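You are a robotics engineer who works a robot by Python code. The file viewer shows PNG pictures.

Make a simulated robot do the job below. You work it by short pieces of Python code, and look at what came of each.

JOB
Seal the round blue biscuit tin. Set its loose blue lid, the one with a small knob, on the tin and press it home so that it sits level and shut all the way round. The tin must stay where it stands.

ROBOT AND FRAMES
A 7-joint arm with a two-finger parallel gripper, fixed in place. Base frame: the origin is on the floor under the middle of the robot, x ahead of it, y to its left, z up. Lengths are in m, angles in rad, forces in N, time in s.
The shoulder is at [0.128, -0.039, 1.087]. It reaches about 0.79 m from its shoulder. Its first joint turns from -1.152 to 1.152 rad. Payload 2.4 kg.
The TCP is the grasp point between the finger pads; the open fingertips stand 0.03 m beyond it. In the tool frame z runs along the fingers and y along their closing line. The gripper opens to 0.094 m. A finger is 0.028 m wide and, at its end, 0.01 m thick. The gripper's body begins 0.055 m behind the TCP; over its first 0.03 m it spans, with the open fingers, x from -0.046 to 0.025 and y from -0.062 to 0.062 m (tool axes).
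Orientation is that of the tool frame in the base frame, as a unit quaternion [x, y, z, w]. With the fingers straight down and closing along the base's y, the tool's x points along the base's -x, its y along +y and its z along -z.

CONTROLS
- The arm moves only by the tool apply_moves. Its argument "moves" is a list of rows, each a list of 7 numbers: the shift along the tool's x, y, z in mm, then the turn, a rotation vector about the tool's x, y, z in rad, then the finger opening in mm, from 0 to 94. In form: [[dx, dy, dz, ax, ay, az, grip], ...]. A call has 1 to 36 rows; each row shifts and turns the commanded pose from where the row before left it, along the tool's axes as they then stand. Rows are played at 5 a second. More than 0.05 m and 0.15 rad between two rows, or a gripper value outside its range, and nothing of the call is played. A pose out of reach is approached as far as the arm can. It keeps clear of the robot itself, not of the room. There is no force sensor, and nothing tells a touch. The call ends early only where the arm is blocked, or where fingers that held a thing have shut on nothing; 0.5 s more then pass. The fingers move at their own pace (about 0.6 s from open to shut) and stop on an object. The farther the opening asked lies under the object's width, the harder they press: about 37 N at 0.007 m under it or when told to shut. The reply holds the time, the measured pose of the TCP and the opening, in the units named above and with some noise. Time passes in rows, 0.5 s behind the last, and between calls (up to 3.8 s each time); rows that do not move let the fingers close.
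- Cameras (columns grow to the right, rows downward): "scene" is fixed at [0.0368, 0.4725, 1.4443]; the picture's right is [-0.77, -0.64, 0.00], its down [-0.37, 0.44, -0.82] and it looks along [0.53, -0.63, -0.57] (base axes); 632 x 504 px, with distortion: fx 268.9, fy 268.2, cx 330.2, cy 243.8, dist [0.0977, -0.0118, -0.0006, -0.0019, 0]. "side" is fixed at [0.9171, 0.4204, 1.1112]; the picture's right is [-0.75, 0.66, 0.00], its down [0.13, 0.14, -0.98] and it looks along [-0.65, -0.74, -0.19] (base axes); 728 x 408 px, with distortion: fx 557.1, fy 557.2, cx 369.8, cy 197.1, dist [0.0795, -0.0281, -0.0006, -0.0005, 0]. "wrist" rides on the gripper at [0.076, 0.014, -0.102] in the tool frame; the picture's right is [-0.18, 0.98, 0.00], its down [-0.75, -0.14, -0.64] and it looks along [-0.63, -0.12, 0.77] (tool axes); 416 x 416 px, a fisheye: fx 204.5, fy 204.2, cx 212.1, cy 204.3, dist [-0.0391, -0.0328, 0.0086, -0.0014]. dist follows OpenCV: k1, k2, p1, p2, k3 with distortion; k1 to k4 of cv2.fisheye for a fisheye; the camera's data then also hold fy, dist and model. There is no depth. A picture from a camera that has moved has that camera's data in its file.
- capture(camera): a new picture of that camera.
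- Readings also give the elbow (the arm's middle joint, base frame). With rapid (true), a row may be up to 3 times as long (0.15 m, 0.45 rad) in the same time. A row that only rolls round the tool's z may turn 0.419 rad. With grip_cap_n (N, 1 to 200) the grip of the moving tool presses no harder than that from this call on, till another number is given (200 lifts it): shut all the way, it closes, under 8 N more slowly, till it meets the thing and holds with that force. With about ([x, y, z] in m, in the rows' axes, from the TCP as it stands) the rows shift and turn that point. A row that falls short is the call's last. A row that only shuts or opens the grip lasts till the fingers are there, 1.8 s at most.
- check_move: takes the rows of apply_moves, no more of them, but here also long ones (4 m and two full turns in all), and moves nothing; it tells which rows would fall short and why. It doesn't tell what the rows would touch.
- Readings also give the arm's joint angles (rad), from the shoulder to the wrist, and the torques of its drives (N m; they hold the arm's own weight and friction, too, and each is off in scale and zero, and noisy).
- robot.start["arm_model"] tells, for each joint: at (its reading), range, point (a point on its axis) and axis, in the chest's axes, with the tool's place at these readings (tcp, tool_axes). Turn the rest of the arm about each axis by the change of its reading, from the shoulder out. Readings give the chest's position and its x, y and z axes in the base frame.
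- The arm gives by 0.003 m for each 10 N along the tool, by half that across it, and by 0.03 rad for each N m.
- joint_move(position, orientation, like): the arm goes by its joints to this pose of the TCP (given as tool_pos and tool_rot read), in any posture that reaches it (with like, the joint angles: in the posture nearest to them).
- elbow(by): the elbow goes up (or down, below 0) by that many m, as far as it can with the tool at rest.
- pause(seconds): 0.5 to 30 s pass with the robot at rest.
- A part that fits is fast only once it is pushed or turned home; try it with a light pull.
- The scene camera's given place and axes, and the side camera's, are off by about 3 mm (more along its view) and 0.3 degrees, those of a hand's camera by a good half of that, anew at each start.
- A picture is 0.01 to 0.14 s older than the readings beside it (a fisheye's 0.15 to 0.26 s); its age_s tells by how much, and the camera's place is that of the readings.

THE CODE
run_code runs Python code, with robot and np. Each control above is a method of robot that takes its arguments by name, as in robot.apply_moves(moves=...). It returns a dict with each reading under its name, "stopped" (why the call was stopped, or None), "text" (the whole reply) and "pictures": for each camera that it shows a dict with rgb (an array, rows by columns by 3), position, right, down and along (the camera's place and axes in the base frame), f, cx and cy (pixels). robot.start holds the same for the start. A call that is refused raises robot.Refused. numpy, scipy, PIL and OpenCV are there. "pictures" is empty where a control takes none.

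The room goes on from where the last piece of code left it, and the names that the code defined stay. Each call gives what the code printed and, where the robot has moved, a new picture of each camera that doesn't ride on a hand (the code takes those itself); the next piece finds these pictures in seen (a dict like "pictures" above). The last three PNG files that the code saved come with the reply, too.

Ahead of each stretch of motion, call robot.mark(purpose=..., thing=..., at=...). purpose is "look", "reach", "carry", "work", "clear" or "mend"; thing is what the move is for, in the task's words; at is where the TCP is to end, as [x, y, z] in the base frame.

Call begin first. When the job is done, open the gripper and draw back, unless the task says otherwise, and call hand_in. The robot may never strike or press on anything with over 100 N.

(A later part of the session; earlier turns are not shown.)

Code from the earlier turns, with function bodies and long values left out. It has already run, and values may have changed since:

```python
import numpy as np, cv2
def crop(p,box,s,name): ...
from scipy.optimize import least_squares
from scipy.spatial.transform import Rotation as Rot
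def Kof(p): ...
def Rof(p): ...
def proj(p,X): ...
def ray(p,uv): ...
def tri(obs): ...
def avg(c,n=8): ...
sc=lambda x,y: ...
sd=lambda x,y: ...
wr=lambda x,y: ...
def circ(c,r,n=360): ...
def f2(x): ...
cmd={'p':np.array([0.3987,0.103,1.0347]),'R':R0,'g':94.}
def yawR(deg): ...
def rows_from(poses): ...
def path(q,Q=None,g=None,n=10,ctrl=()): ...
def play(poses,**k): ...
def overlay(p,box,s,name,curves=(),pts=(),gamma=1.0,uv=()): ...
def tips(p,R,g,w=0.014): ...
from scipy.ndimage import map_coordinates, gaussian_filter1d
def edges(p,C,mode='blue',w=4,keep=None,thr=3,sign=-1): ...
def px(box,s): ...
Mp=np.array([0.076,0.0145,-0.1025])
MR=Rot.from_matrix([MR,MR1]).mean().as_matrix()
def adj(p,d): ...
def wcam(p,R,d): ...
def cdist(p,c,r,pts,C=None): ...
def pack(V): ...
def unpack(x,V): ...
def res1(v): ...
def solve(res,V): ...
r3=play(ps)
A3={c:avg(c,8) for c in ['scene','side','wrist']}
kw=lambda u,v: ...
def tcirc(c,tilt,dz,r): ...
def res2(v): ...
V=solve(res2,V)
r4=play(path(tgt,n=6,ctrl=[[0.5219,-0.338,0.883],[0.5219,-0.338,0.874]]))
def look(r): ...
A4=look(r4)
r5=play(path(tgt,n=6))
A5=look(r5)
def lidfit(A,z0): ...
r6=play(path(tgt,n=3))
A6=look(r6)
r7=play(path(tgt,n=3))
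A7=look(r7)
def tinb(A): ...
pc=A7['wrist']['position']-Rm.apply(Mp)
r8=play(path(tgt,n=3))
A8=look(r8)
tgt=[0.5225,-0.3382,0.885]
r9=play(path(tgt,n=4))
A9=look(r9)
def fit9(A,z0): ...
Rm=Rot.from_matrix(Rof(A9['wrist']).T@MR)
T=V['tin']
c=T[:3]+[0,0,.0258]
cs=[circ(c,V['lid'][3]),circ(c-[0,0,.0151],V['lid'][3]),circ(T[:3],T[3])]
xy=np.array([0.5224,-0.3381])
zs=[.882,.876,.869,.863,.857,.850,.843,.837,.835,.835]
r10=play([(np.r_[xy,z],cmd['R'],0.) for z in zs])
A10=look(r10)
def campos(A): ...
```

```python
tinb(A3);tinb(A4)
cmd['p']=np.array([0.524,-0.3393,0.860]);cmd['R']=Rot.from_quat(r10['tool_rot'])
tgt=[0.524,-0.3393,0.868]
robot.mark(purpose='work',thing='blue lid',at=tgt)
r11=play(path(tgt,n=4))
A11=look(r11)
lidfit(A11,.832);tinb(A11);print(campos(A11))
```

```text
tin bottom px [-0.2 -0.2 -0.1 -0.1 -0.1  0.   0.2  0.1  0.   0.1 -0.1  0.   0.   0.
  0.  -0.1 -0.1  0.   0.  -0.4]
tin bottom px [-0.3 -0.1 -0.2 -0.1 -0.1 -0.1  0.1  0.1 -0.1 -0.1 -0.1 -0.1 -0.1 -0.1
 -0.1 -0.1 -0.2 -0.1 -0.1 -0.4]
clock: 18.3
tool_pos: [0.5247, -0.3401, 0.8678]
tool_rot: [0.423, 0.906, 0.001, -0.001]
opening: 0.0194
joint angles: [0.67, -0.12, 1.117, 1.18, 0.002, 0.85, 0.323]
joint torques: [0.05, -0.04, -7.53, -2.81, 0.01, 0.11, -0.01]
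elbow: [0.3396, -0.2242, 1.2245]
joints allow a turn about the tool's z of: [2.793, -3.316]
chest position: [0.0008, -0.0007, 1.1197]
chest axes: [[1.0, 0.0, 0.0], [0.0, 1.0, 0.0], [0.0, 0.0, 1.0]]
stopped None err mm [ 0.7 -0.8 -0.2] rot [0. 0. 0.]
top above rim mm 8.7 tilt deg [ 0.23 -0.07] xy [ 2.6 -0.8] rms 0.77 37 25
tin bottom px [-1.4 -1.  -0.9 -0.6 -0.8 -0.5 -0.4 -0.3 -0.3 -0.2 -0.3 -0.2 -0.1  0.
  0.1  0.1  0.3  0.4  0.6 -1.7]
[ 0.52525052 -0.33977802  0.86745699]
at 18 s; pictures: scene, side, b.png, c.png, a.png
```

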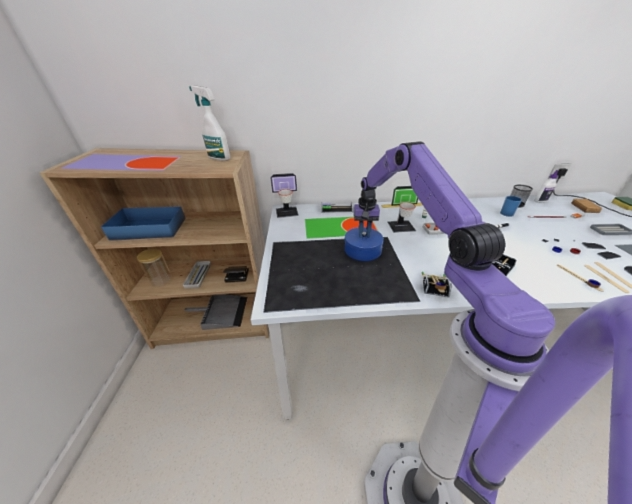

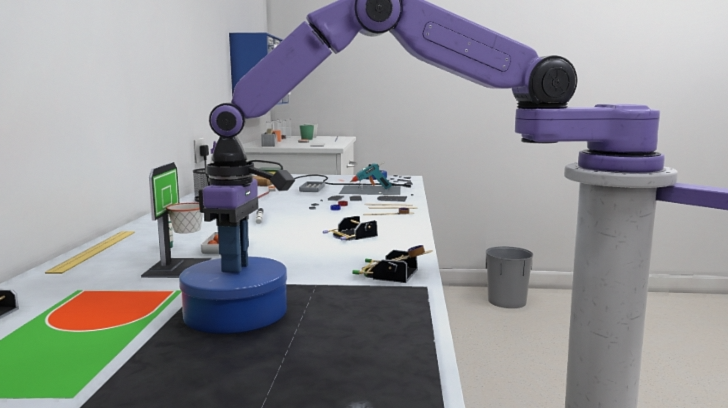

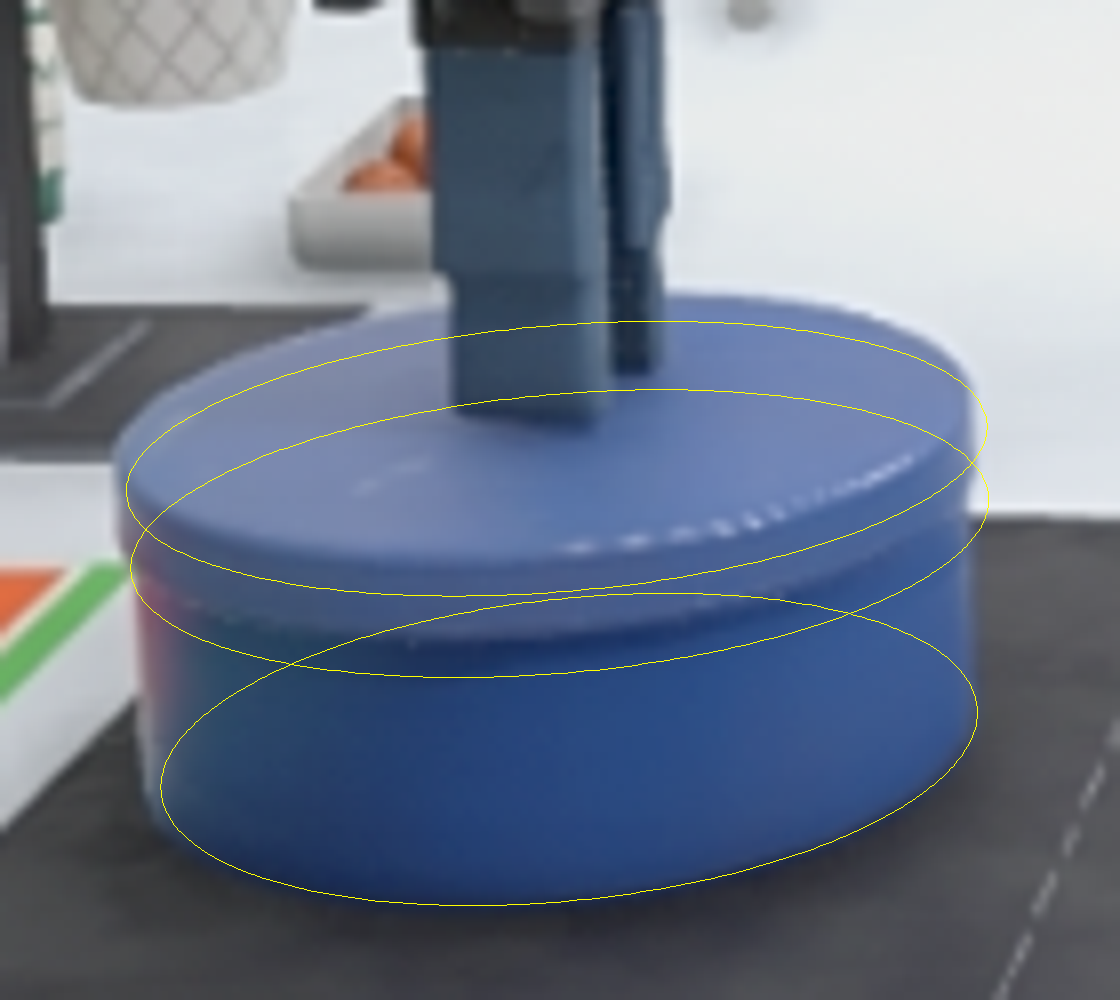

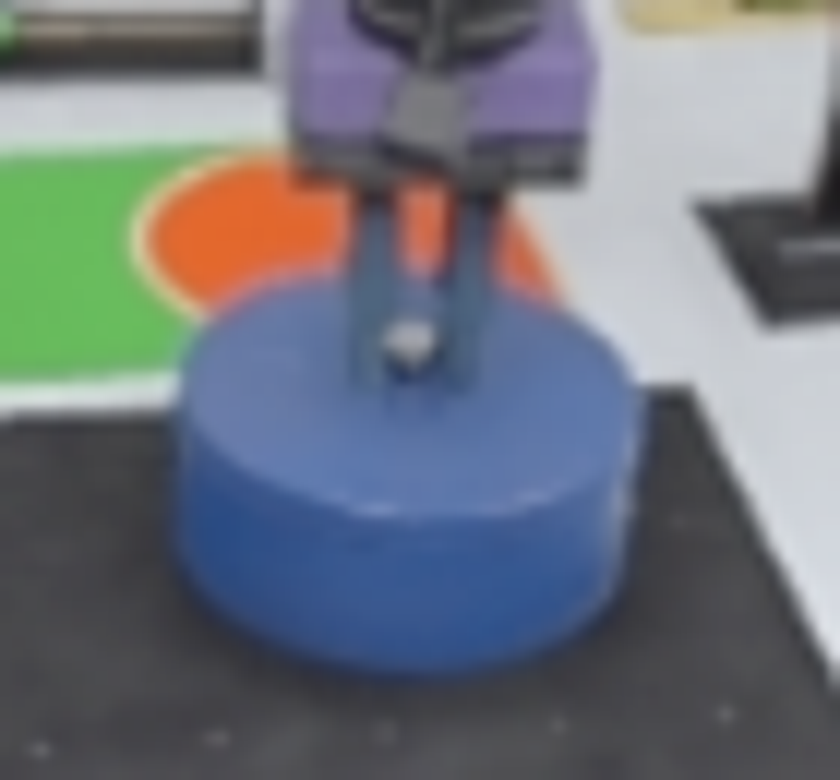

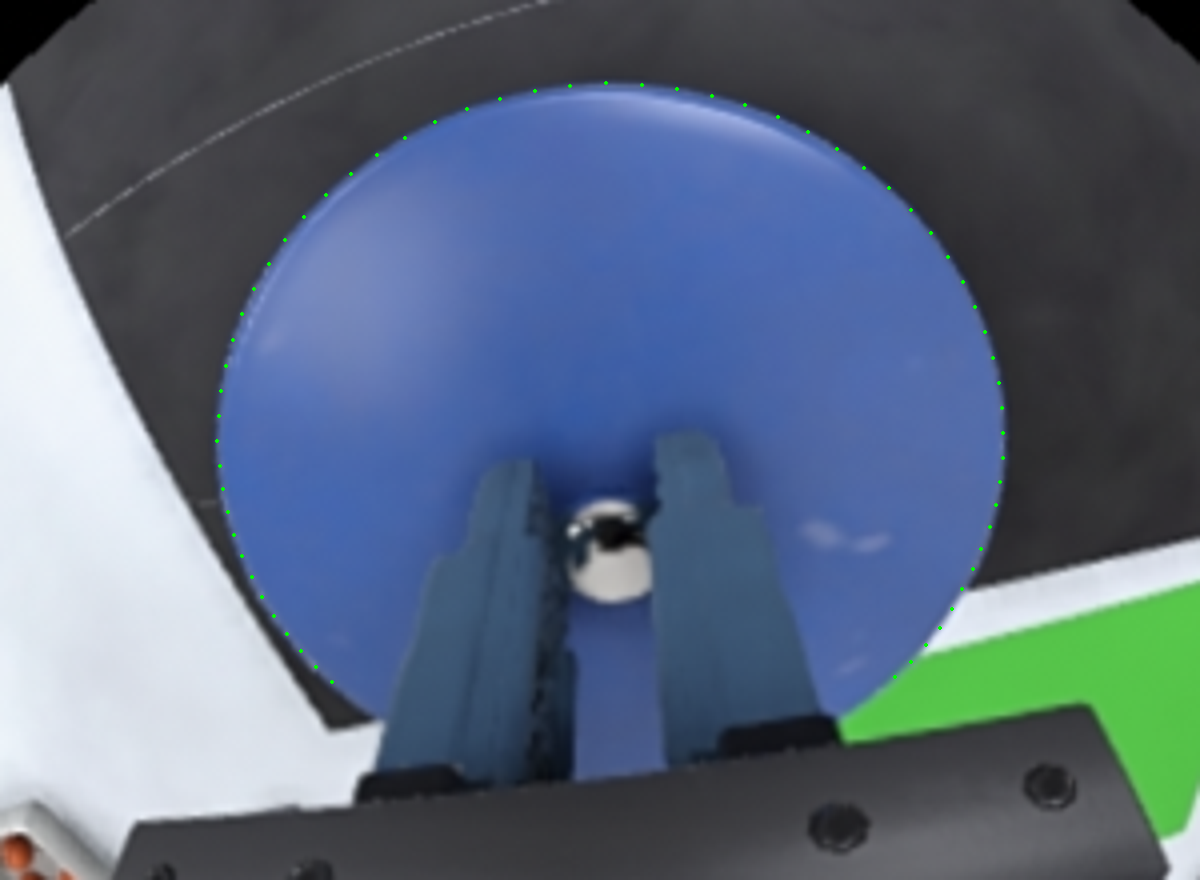

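```python
AM=robot.start['arm_model']
def jac(q,drop=.035):
    pts=np.array(AM['point'],float);ax=np.array(AM['axis'],float);t=np.array(AM['tcp'],float)-[0,0,drop]
    for i in range(7):
        R=Rot.from_rotvec(ax[i]*(q[i]-AM['at'][i]))
        if i<6: pts[i+1:]=pts[i]+R.apply(pts[i+1:]-pts[i]);ax[i+1:]=R.apply(ax[i+1:])
        t=pts[i]+R.apply(t-pts[i])
    return np.cross(ax,t-pts),t
tau0=np.mean([x['joint torques'] for x in (r3,r8,r9,r11)],0)
def force(r):
    J,t=jac(r['joint angles']);d=np.array(r['joint torques'])-tau0;w=1/np.array([.25,.25,.25,.2,.08,.08,.03])
    F=np.linalg.lstsq(J*w[:,None],d*w,rcond=None)[0];print('F on lid',F.round(1),'res',(d-J@F).round(2),'chest',r['chest axes'][2],'z',r['tool_pos'][2]);return F
for x in (r4,r5,r6,r7,r10): force(x)
cmd['p']=np.array([0.5246,-0.3396,0.868])
xy=np.array([0.5243,-0.3392]);rad=np.array([.85,-.52])
robot.mark(purpose='mend',thing='blue lid',at=[*xy,0.892])
play(path([*xy,.892],n=4))
def pz(z): return (np.r_[xy-rad*.12*max(0,.8625-z),z],cmd['R'],0.)
robot.mark(purpose='work',thing='blue lid',at=[*xy,0.860])
r12=play([pz(z) for z in [.888,.880,.872,.865,.858,.852,.848,.848]]);force(r12)
r12b=robot.pause(seconds=1.0);print(r12b['text']);force(r12b)
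A12=look(r12b);lidfit(A12,.826);tinb(A12)
```

```text
F on lid [ 0.2  1.2 -0.3] res [ 0.5  -0.21 -0.15  0.21  0.12 -0.04 -0.02] chest [0.0, 0.0, 1.0] z 0.8669
F on lid [  4.6  -2.  -18.8] res [-0.01  0.05 -0.12  0.18  0.01 -0.03  0.02] chest [-0.0005, 0.0003, 1.0] z 0.8625
F on lid [ 1.  -0.5 -4.6] res [-0.   -0.13 -0.31  0.45 -0.04 -0.08  0.03] chest [-0.0001, 0.0001, 1.0] z 0.8622
F on lid [-0.4 -0.4 -0. ] res [ 0.14 -0.1  -0.21  0.31  0.02 -0.06 -0.01] chest [0.0, 0.0, 1.0] z 0.8646
F on lid [ 1.3 -0.8 -4.5] res [-0.21 -0.08 -0.34  0.49 -0.1  -0.09  0.06] chest [-0.0001, 0.0001, 1.0] z 0.8621
clock: 19.5
tool_pos: [0.5238, -0.3406, 0.8902]
tool_rot: [0.423, 0.906, 0.001, -0.001]
opening: 0.0194
joint angles: [0.668, -0.119, 1.063, 1.19, 0.002, 0.892, 0.321]
joint torques: [-0.06, 0.01, -7.67, -2.74, -0.04, 0.05, 0.03]
elbow: [0.3326, -0.2248, 1.2371]
joints allow a turn about the tool's z of: [2.793, -3.316]
chest position: [0.0008, -0.0007, 1.1197]
chest axes: [[1.0, 0.0, 0.0], [0.0, 1.0, 0.0], [0.0, 0.0, 1.0]]
stopped None err mm [-0.5 -1.4 -1.8] rot [0. 0. 0.]
clock: 21.2
tool_pos: [0.5231, -0.339, 0.8601]
tool_rot: [0.422, 0.907, -0.001, 0.0]
opening: 0.0194
joint angles: [0.663, -0.112, 1.131, 1.178, 0.0, 0.831, 0.321]
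joint torques: [-0.56, -0.18, 0.72, 0.82, 0.0, -0.77, 0.11]
elbow: [0.3387, -0.2233, 1.222]
joints allow a turn about the tool's z of: [2.793, -3.316]
chest position: [0.0004, -0.0004, 1.1197]
chest axes: [[1.0, 0.0, 0.0004], [0.0, 1.0, -0.0003], [-0.0004, 0.0003, 1.0]]
stopped None err mm [ 0.3 -0.7 12.1] rot [-0.0045 -0.0001  0.0027]
F on lid [  2.9  -1.3 -19.8] res [-0.14  0.03 -0.43  0.62 -0.04 -0.11  0.12] chest [-0.0004, 0.0003, 1.0] z 0.8601
clock: 22.2
tool_pos: [0.5233, -0.3391, 0.8601]
tool_rot: [0.422, 0.907, -0.001, 0.001]
opening: 0.0194
joint angles: [0.663, -0.112, 1.131, 1.178, -0.002, 0.831, 0.321]
joint torques: [-0.32, -0.21, 0.87, 0.8, 0.11, -0.67, 0.02]
elbow: [0.3387, -0.2233, 1.222]
chest position: [0.0004, -0.0004, 1.1197]
chest axes: [[1.0, 0.0, 0.0004], [0.0, 1.0, -0.0003], [-0.0004, 0.0003, 1.0]]
F on lid [  2.7  -1.1 -19.7] res [ 0.12  0.03 -0.34  0.49  0.05 -0.09  0.03] chest [-0.0004, 0.0003, 1.0] z 0.8601
top above rim mm 2.5 tilt deg [ 0.5  -0.06] xy [ 3.3 -0.5] rms 0.75 36 25
tin bottom px [-1.5 -1.3 -1.2 -0.9 -0.9 -0.7 -0.7 -0.5 -0.4 -0.3 -0.3 -0.1 -0.1  0.
  0.1  0.2  0.5  0.6  0.9 -1.9]
at 22 s; pictures: scene, side, b.png, c.png, a.png
```

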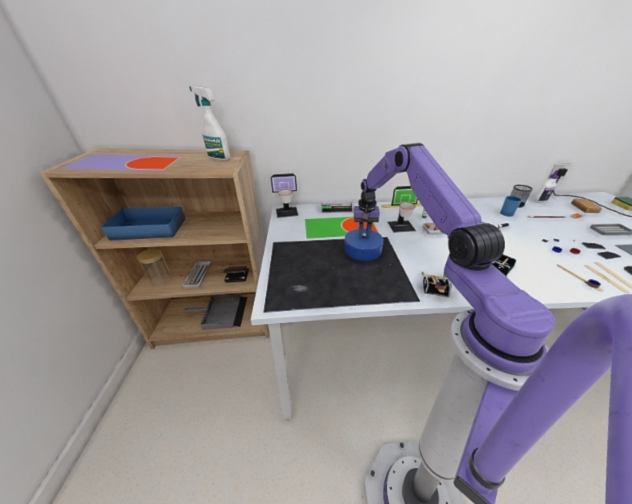

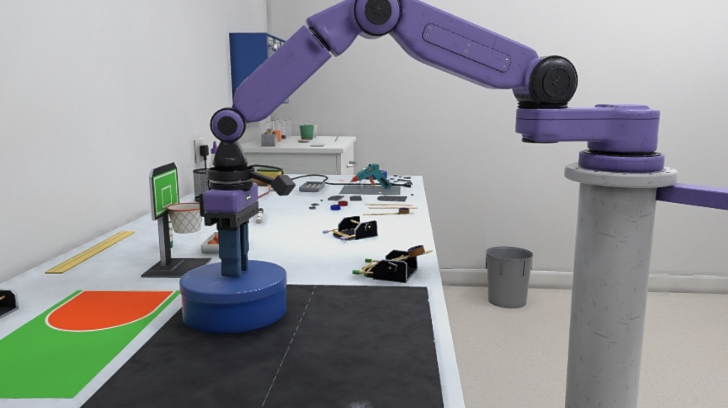

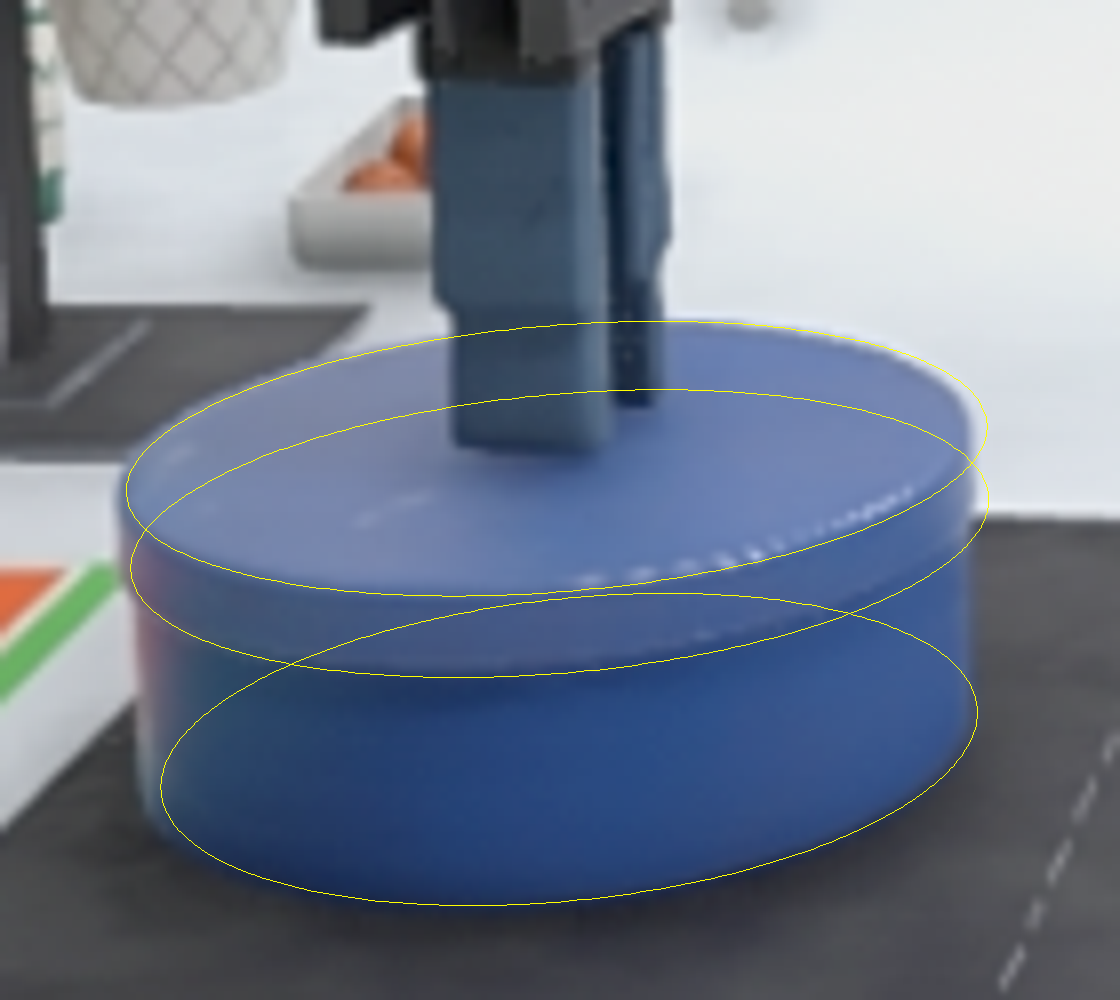

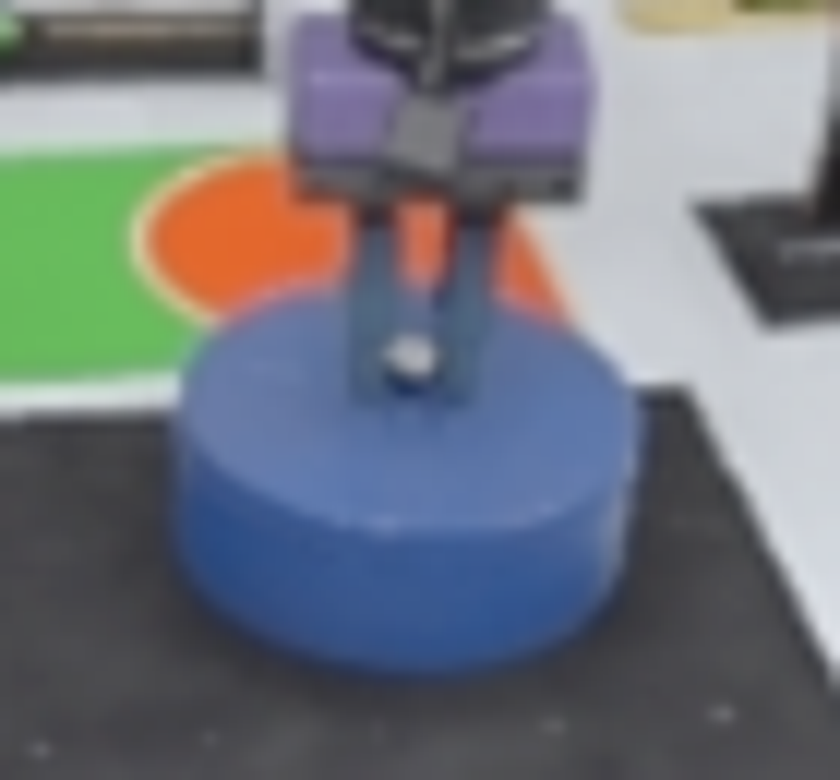

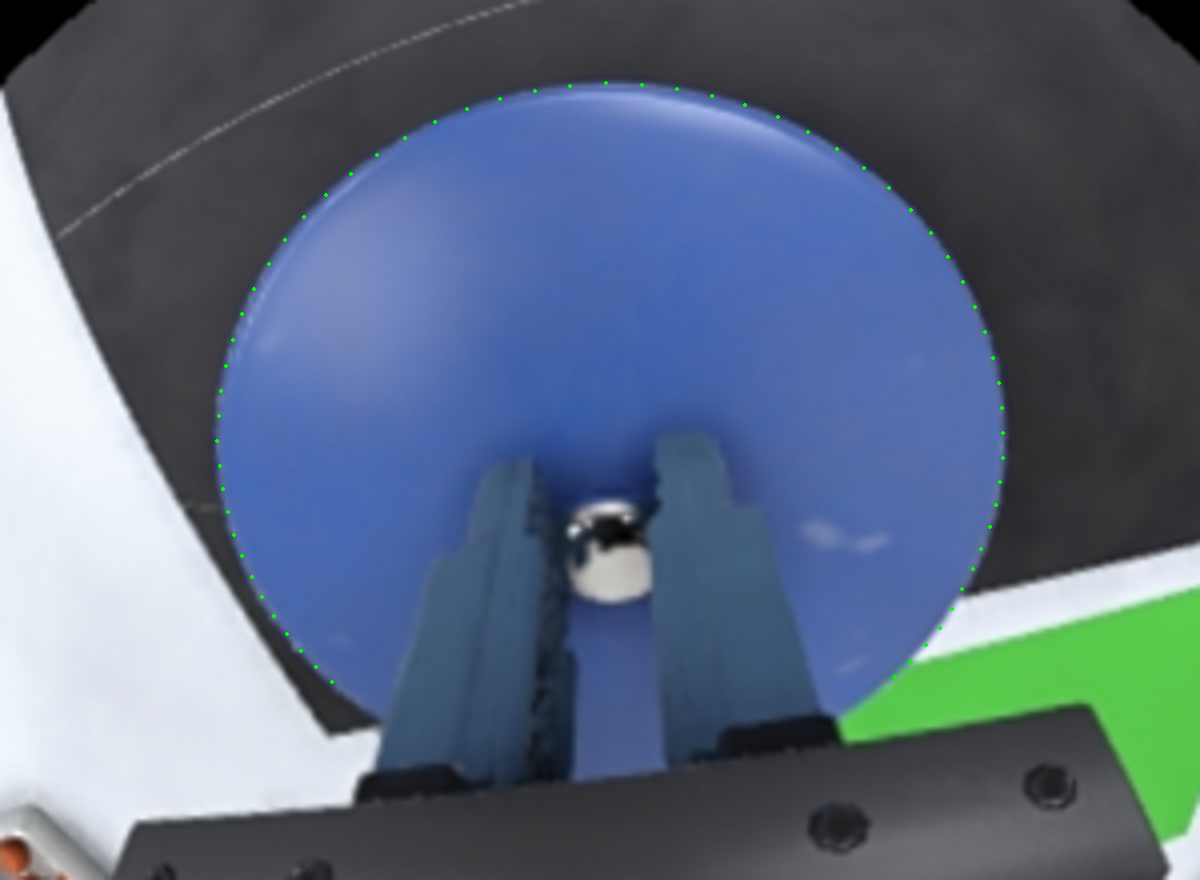

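```python
robot.mark(purpose='work',thing='blue lid',at=[*xy,0.858])
r13=play([pz(.828)]);force(r13)
A13=look(r13);lidfit(A13,.825);tinb(A13);print(campos(A13))
```

```text
clock: 23.0
tool_pos: [0.524, -0.3414, 0.8626]
tool_rot: [0.422, 0.907, -0.001, 0.003]
opening: 0.0194
joint angles: [0.661, -0.11, 1.129, 1.178, -0.002, 0.829, 0.319]
joint torques: [-0.06, 0.2, -6.43, -2.23, -0.09, -0.3, 0.01]
elbow: [0.3394, -0.2255, 1.2228]
joints allow a turn about the tool's z of: [2.793, -3.316]
chest position: [0.0007, -0.0006, 1.1197]
chest axes: [[1.0, 0.0, 0.0001], [0.0, 1.0, -0.0001], [-0.0001, 0.0001, 1.0]]
stopped in row 1: the arm was blocked; the commanded pose is now the measured one
stopped stopped in row 1: the arm was blocked; the commanded pose is now the measured one err mm [ 3.2 -4.4 34.6] rot [-0.007  -0.0056  0.0027]
F on lid [ 1.  -0.9 -3.7] res [-0.1   0.07 -0.23  0.33 -0.02 -0.06  0.02] chest [-0.0001, 0.0001, 1.0] z 0.8626
top above rim mm 3.9 tilt deg [ 0.53 -0.08] xy [ 4.  -0.6] rms 0.96 36 25
tin bottom px [-1.6 -1.4 -1.2 -0.8 -0.8 -0.5 -0.3 -0.3 -0.3 -0.2 -0.1  0.   0.1  0.2
  0.3  0.5  0.6  0.9  1.1 -2. ]
[ 0.52486356 -0.33951743  0.86106828]
at 23 s; pictures: scene, side, b.png, c.png, a.png
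```

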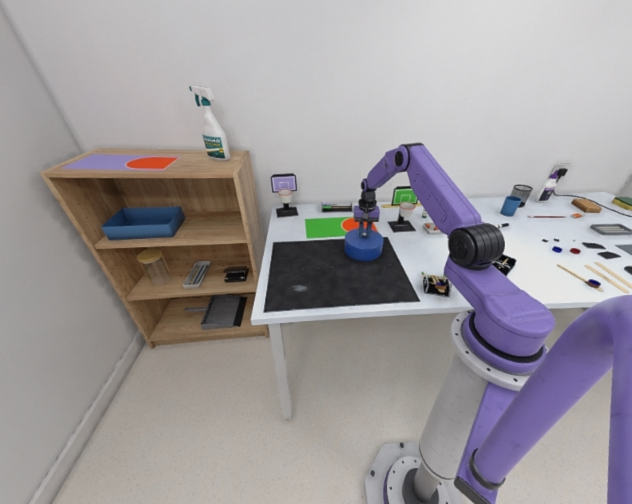

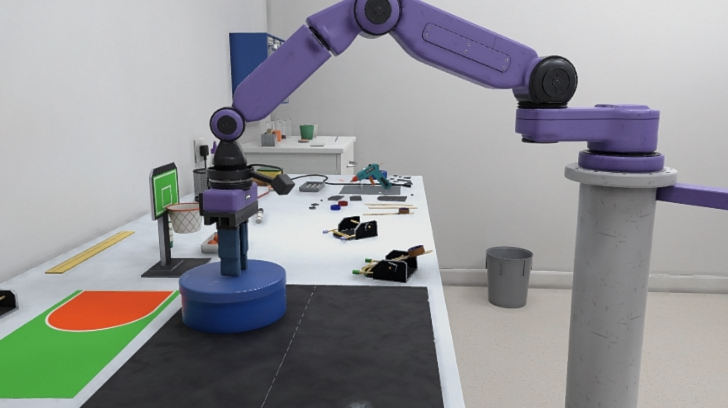

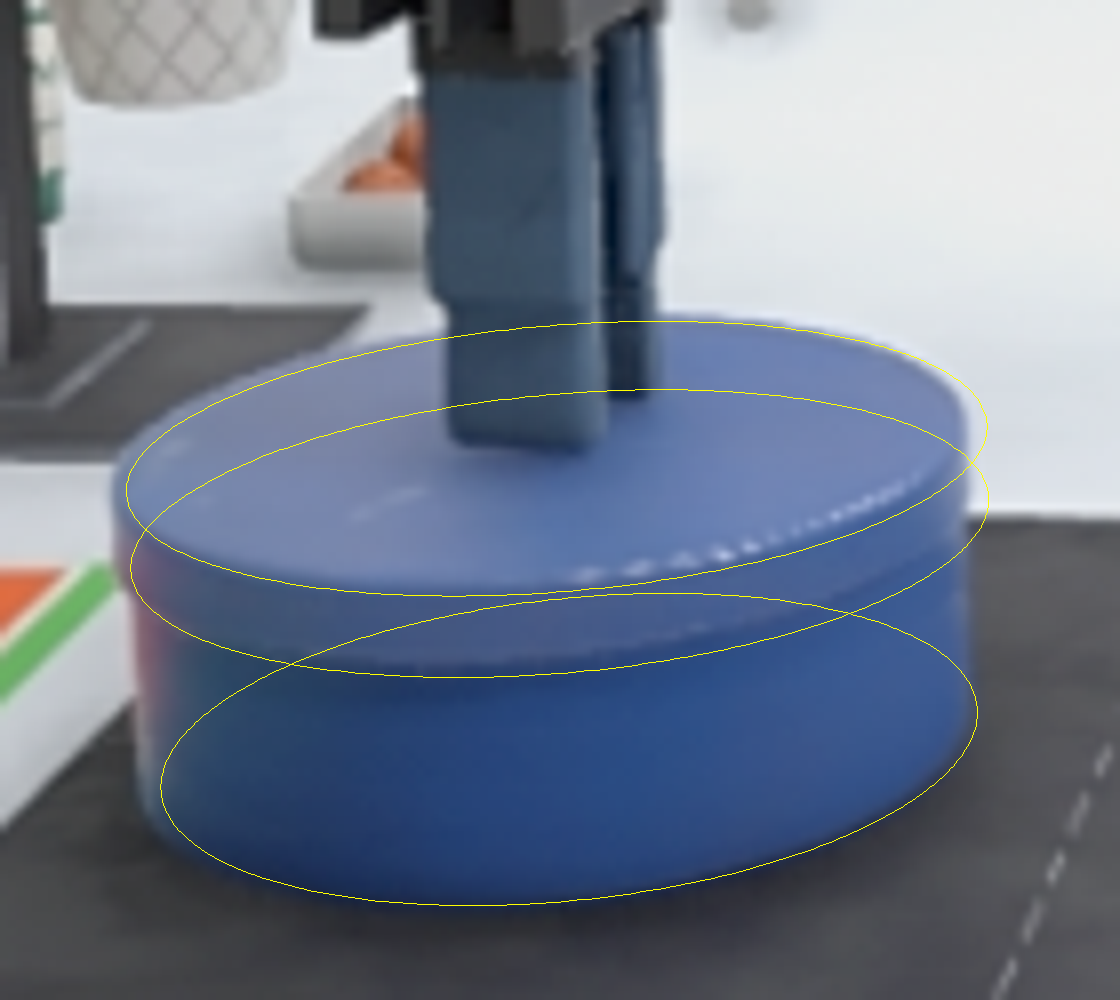

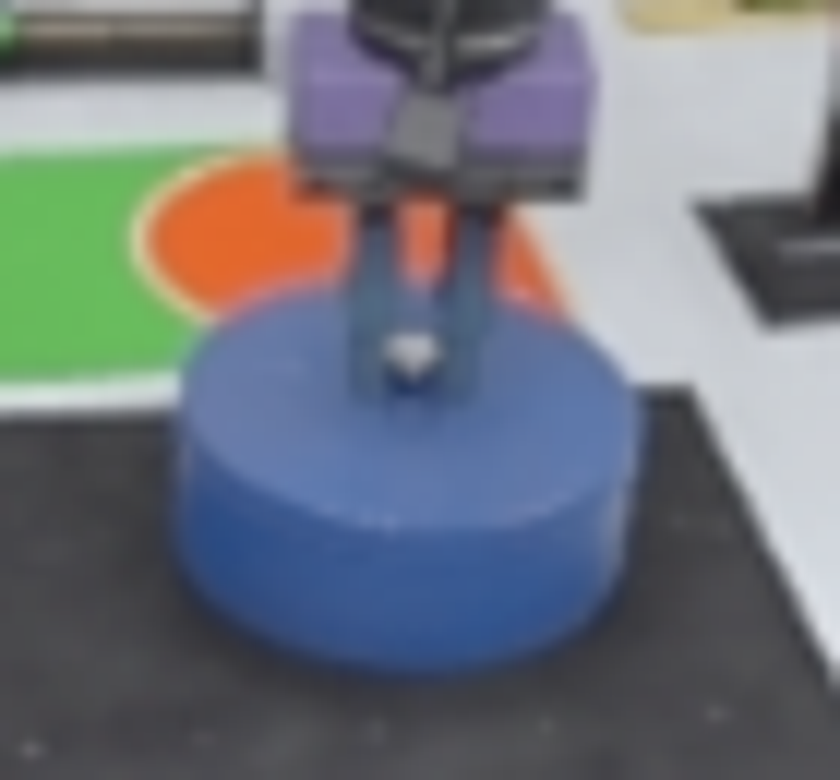

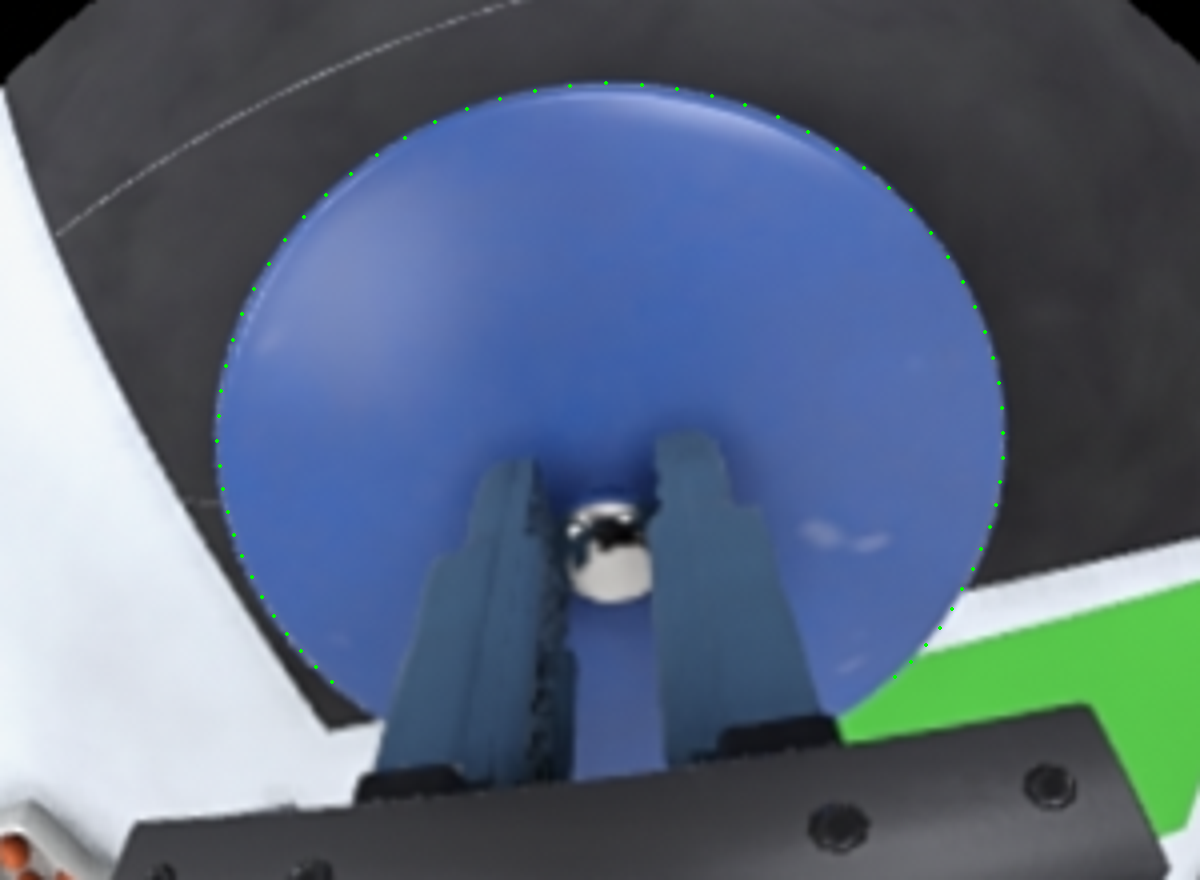

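```python
cmd['p']=np.array([0.5245,-0.3403,0.8598]);cmd['R']=Rot.from_quat([0.422,0.907,-0.001,0.002])
def lidfit(A,z0,quiet=False):
    D=adj(A['side'],V['sd']);T=V['tin'];R=V['lid'][3];h=V['lid'][2]-V['tab'][0]
    c=np.array([T[0]+.003,T[1]-.0005,V['tab'][0]+.0005])
    e=edges(D,circ(c,T[3],120),'blue',5,lambda u,v:v>322-(u-184)*.085)
    lat=np.array([.89,-.46])
    st=least_squares(lambda x:cdist(D,c+[*(lat*x[0]),x[1]],T[3],e),[0,0],x_scale=.001,loss='soft_l1',f_scale=.3).x
    c=np.r_[c[:2]+lat*st[0],z0];u0,v0=proj(D,c)[0]
    a=edges(D,circ(c,R,150),'blue',3,lambda u,v:v<v0+1-(u-u0)*.075 and (u>253 or u<218))
    b=edges(D,circ(c-[0,0,h],R,150),'lum',2,lambda u,v:v>v0+18-(u-u0)*.075,thr=1)
    f=lambda x:np.r_[cdist(D,0,0,a,tcirc(np.r_[c[:2]+lat*x[3],x[0]],x[1:3],-.0005,R-.0005)),cdist(D,0,0,b,tcirc(np.r_[c[:2]+lat*x[3],x[0]],x[1:3],-h,R))]
    s=least_squares(f,[z0,0,0,0],x_scale=.001,loss='soft_l1',f_scale=.3)
    print('tin side/up',(st*1000).round(2),'| lid top',round((s.x[0]-T[2])*1000,2),'tilt',np.degrees(s.x[1:3]).round(2),'off',round(s.x[3]*1000,2),'rms',s.fun.std().round(2))
for A,z in [(A4,.832),(A5,.826),(A6,.827),(A7,.8285),(A8,.835),(A10,.827),(A11,.832),(A12,.826),(A13,.827)]: lidfit(A,z)
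def up(dz): 
    q=cmd['p']+[0,0,dz];return [((q+cmd['p'])/2,cmd['R'],0.),(q,cmd['R'],0.),(q,cmd['R'],0.)]
robot.mark(purpose='work',thing='blue lid',at=list(cmd['p']+[0,0,.0055]))
r14=play(up(.0055));force(r14)
A14=look(r14);lidfit(A14,.829);print(campos(A14))
```

```text
tin side/up [-2.75  0.24] | lid top 8.72 tilt [-0.37 -0.22] off 0.34 rms 0.29
tin side/up [-2.92 -0.25] | lid top 2.54 tilt [ 0.31 -0.11] off 0.89 rms 0.33
tin side/up [-2.25 -0.17] | lid top 3.55 tilt [0.59 0.18] off 1.55 rms 0.34
tin side/up [-2.24 -0.15] | lid top 5.01 tilt [0.65 0.11] off 1.01 rms 0.34
tin side/up [-2.24 -0.1 ] | lid top 11.61 tilt [0.64 0.16] off 1.2 rms 0.37
tin side/up [-1.01 -0.13] | lid top 3.59 tilt [0.6  0.04] off 1.38 rms 0.35
tin side/up [-0.91 -0.1 ] | lid top 8.82 tilt [0.3  0.09] off 1.09 rms 0.29
tin side/up [-0.45 -0.21] | lid top 2.51 tilt [0.53 0.06] off 1.01 rms 0.35
tin side/up [-0.14  0.04] | lid top 3.8 tilt [0.61 0.08] off 1.62 rms 0.34
clock: 23.8
tool_pos: [0.5252, -0.3398, 0.8651]
tool_rot: [0.422, 0.907, -0.001, 0.003]
opening: 0.0194
joint angles: [0.661, -0.11, 1.117, 1.19, -0.002, 0.829, 0.321]
joint torques: [-0.1, -0.15, -7.77, -3.04, -0.02, 0.1, -0.01]
elbow: [0.3408, -0.2262, 1.2234]
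joints allow a turn about the tool's z of: [2.793, -3.316]
chest position: [0.0008, -0.0007, 1.1197]
chest axes: [[1.0, 0.0, 0.0], [0.0, 1.0, 0.0], [0.0, 0.0, 1.0]]
stopped None err mm [ 0.7  0.5 -0.2] rot [-0.0008 -0.0018  0.    ]
F on lid [0.  0.1 0.5] res [ 0.06 -0.1   0.08 -0.11 -0.01  0.02  0.  ] chest [0.0, 0.0, 1.0] z 0.8651
tin side/up [-0.04  0.06] | lid top 6.96 tilt [0.47 0.  ] off 0.27 rms 0.37
[ 0.52312547 -0.34010343  0.86488207]
at 24 s; pictures: scene, side, b.png, c.png, a.png
```

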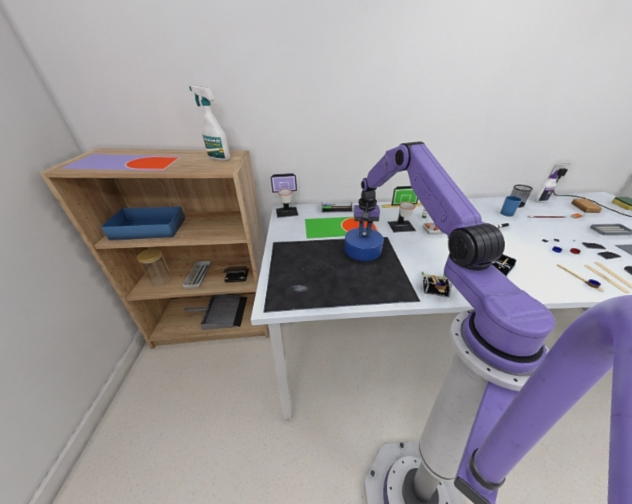

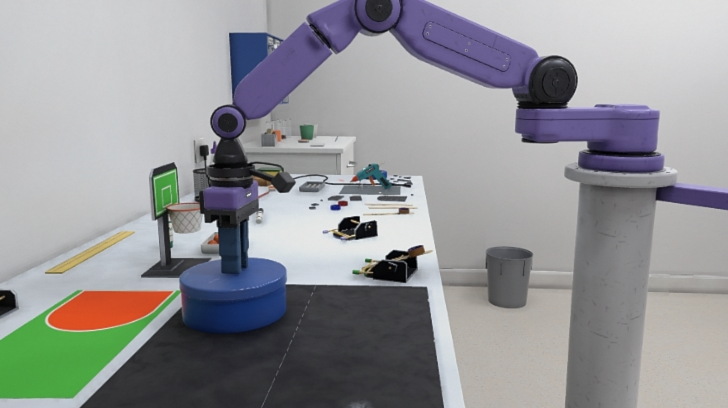

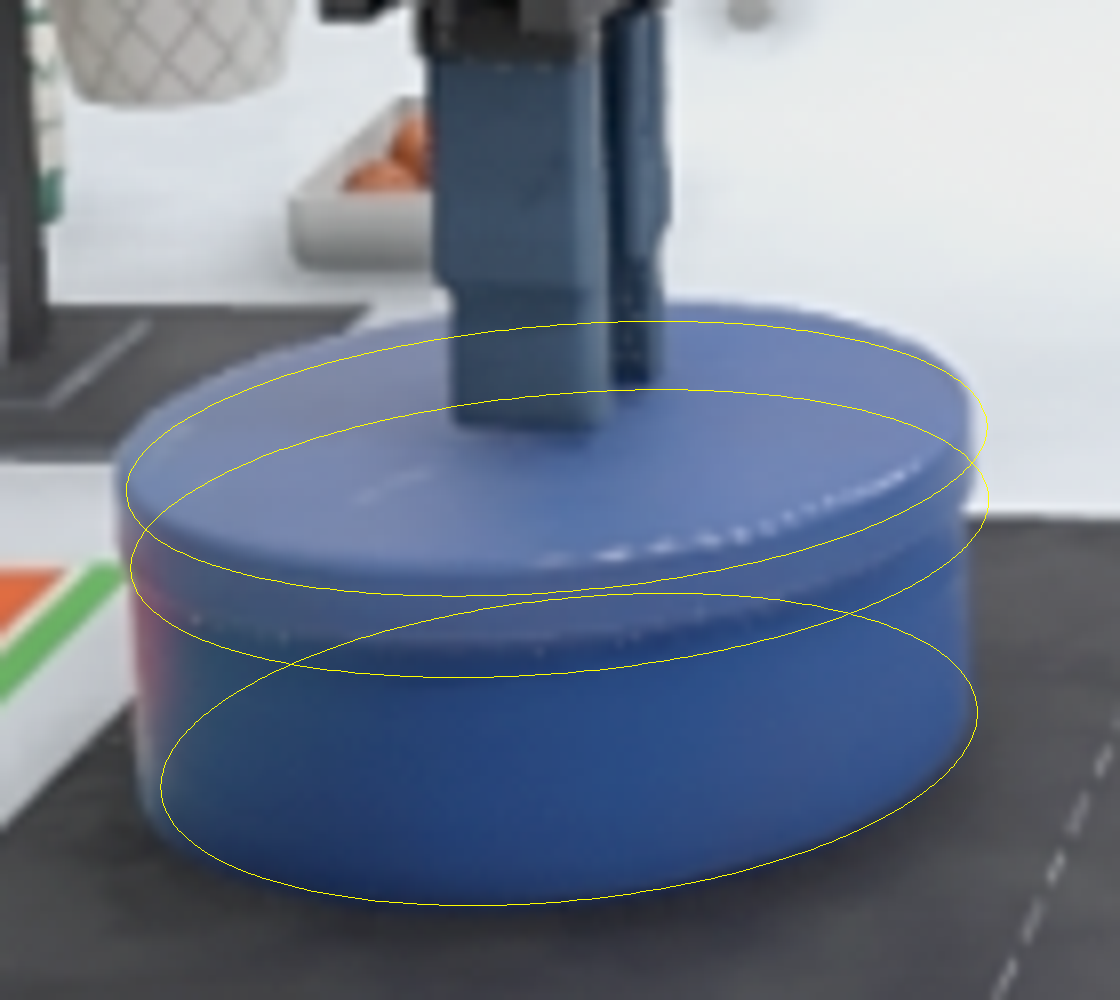

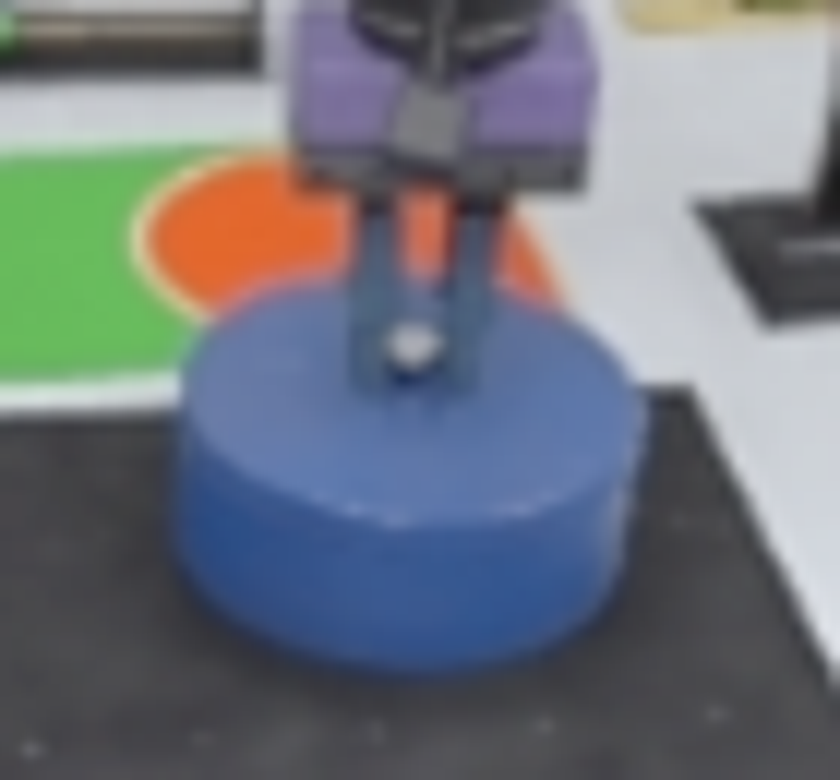

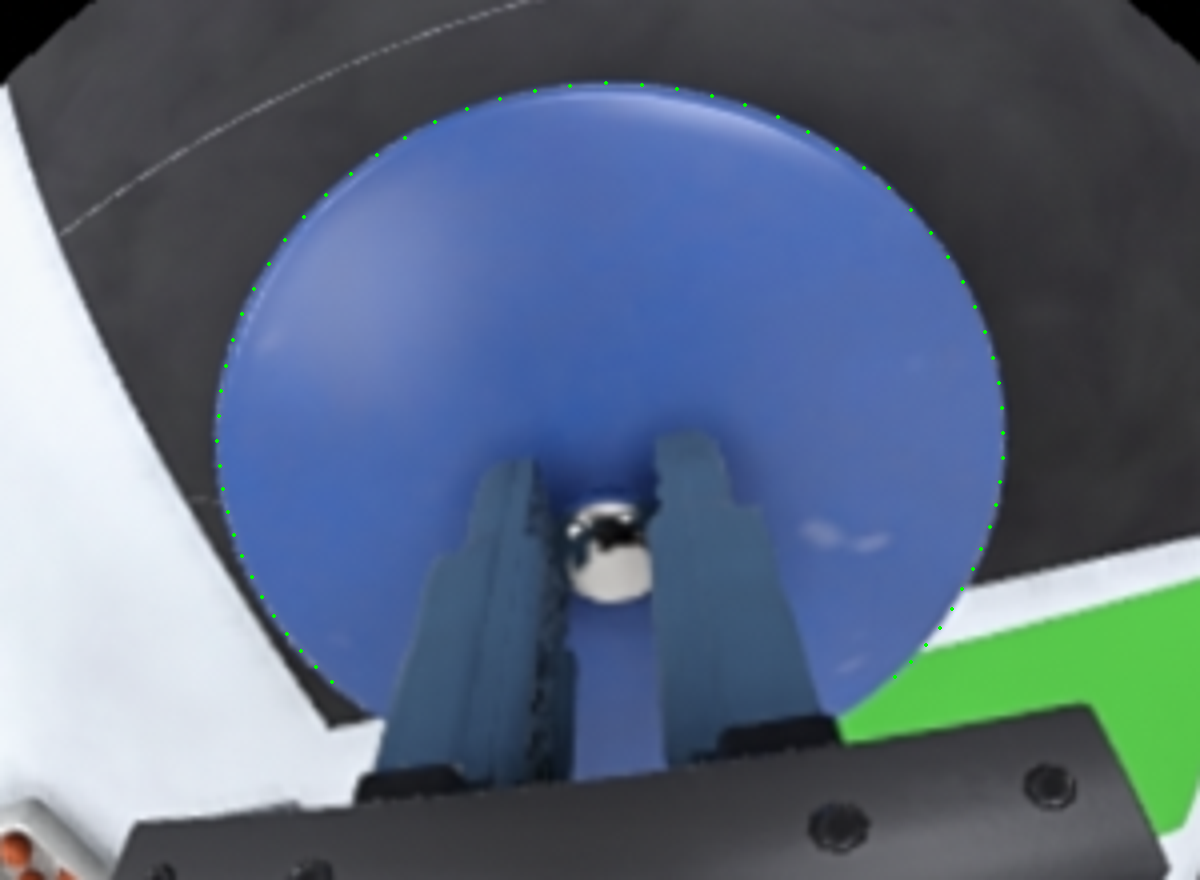

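```python
xy=np.array([0.5244,-0.3399])
robot.mark(purpose='mend',thing='blue lid',at=[*xy,0.863])
Rl=yawR(-49.9)
ps=[(np.r_[xy,z],Rl,0.) for z in [.872,.884,.891,.889,.880,.871,.865,.863,.863]]
ps+=[(np.r_[xy,.863],Rl,90.)]
r15=play(ps);force(r15)
A15=look(r15);lidfit(A15,.828)
robot.mark(purpose='work',thing='blue lid',at=[*xy,0.856])
def pz(z,g=90.,z0=.859): return (np.r_[xy-rad*.2*max(0,z0-z),z],cmd['R'],g)
r16=play([pz(z) for z in [.859,.853,.848,.846,.846]]);force(r16)
A16=look(r16);lidfit(A16,.826)
```

```text
clock: 26.7
tool_pos: [0.5245, -0.3401, 0.8618]
tool_rot: [0.421, 0.907, 0.001, -0.001]
opening: 0.0895
joint angles: [0.656, -0.101, 1.129, 1.173, 0.002, 0.84, 0.314]
joint torques: [-0.34, -0.09, -7.19, -2.63, -0.04, 0.01, -0.02]
elbow: [0.3399, -0.2287, 1.2196]
joints allow a turn about the tool's z of: [2.793, -3.316]
chest position: [0.0008, -0.0007, 1.1197]
chest axes: [[1.0, 0.0, 0.0], [0.0, 1.0, 0.0], [0.0, 0.0, 1.0]]
stopped None err mm [ 0.1 -0.2 -1.2] rot [0.0027 0.001  0.0018]
F on lid [ 0.3  0.1 -1.1] res [-0.12  0.   -0.04  0.06 -0.04 -0.01 -0.01] chest [0.0, 0.0, 1.0] z 0.8618
tin side/up [-0.14  0.11] | lid top 4.16 tilt [ 0.66 -0.1 ] off 0.73 rms 0.4
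clock: 28.0
tool_pos: [0.5237, -0.341, 0.86]
tool_rot: [0.423, 0.906, -0.001, 0.003]
opening: 0.0896
joint angles: [0.653, -0.099, 1.133, 1.18, -0.002, 0.824, 0.319]
joint torques: [-0.66, -0.58, 0.67, 0.79, 0.23, -0.28, 0.0]
elbow: [0.3387, -0.2271, 1.2172]
joints allow a turn about the tool's z of: [2.793, -3.316]
chest position: [0.0004, -0.0005, 1.1197]
chest axes: [[1.0, 0.0, 0.0004], [0.0, 1.0, -0.0002], [-0.0004, 0.0002, 1.0]]
stopped None err mm [ 1.5 -2.5 14. ] rot [-0.0043 -0.0046 -0.0027]
F on lid [  1.8   0.3 -18.1] res [ 0.17 -0.02 -0.18  0.26  0.06 -0.05  0.01] chest [-0.0004, 0.0002, 1.0] z 0.86
tin side/up [ 0.07 -0.11] | lid top 3.93 tilt [0.65 0.05] off 0.84 rms 0.5
at 28 s; pictures: scene, side, b.png, c.png, a.png
```

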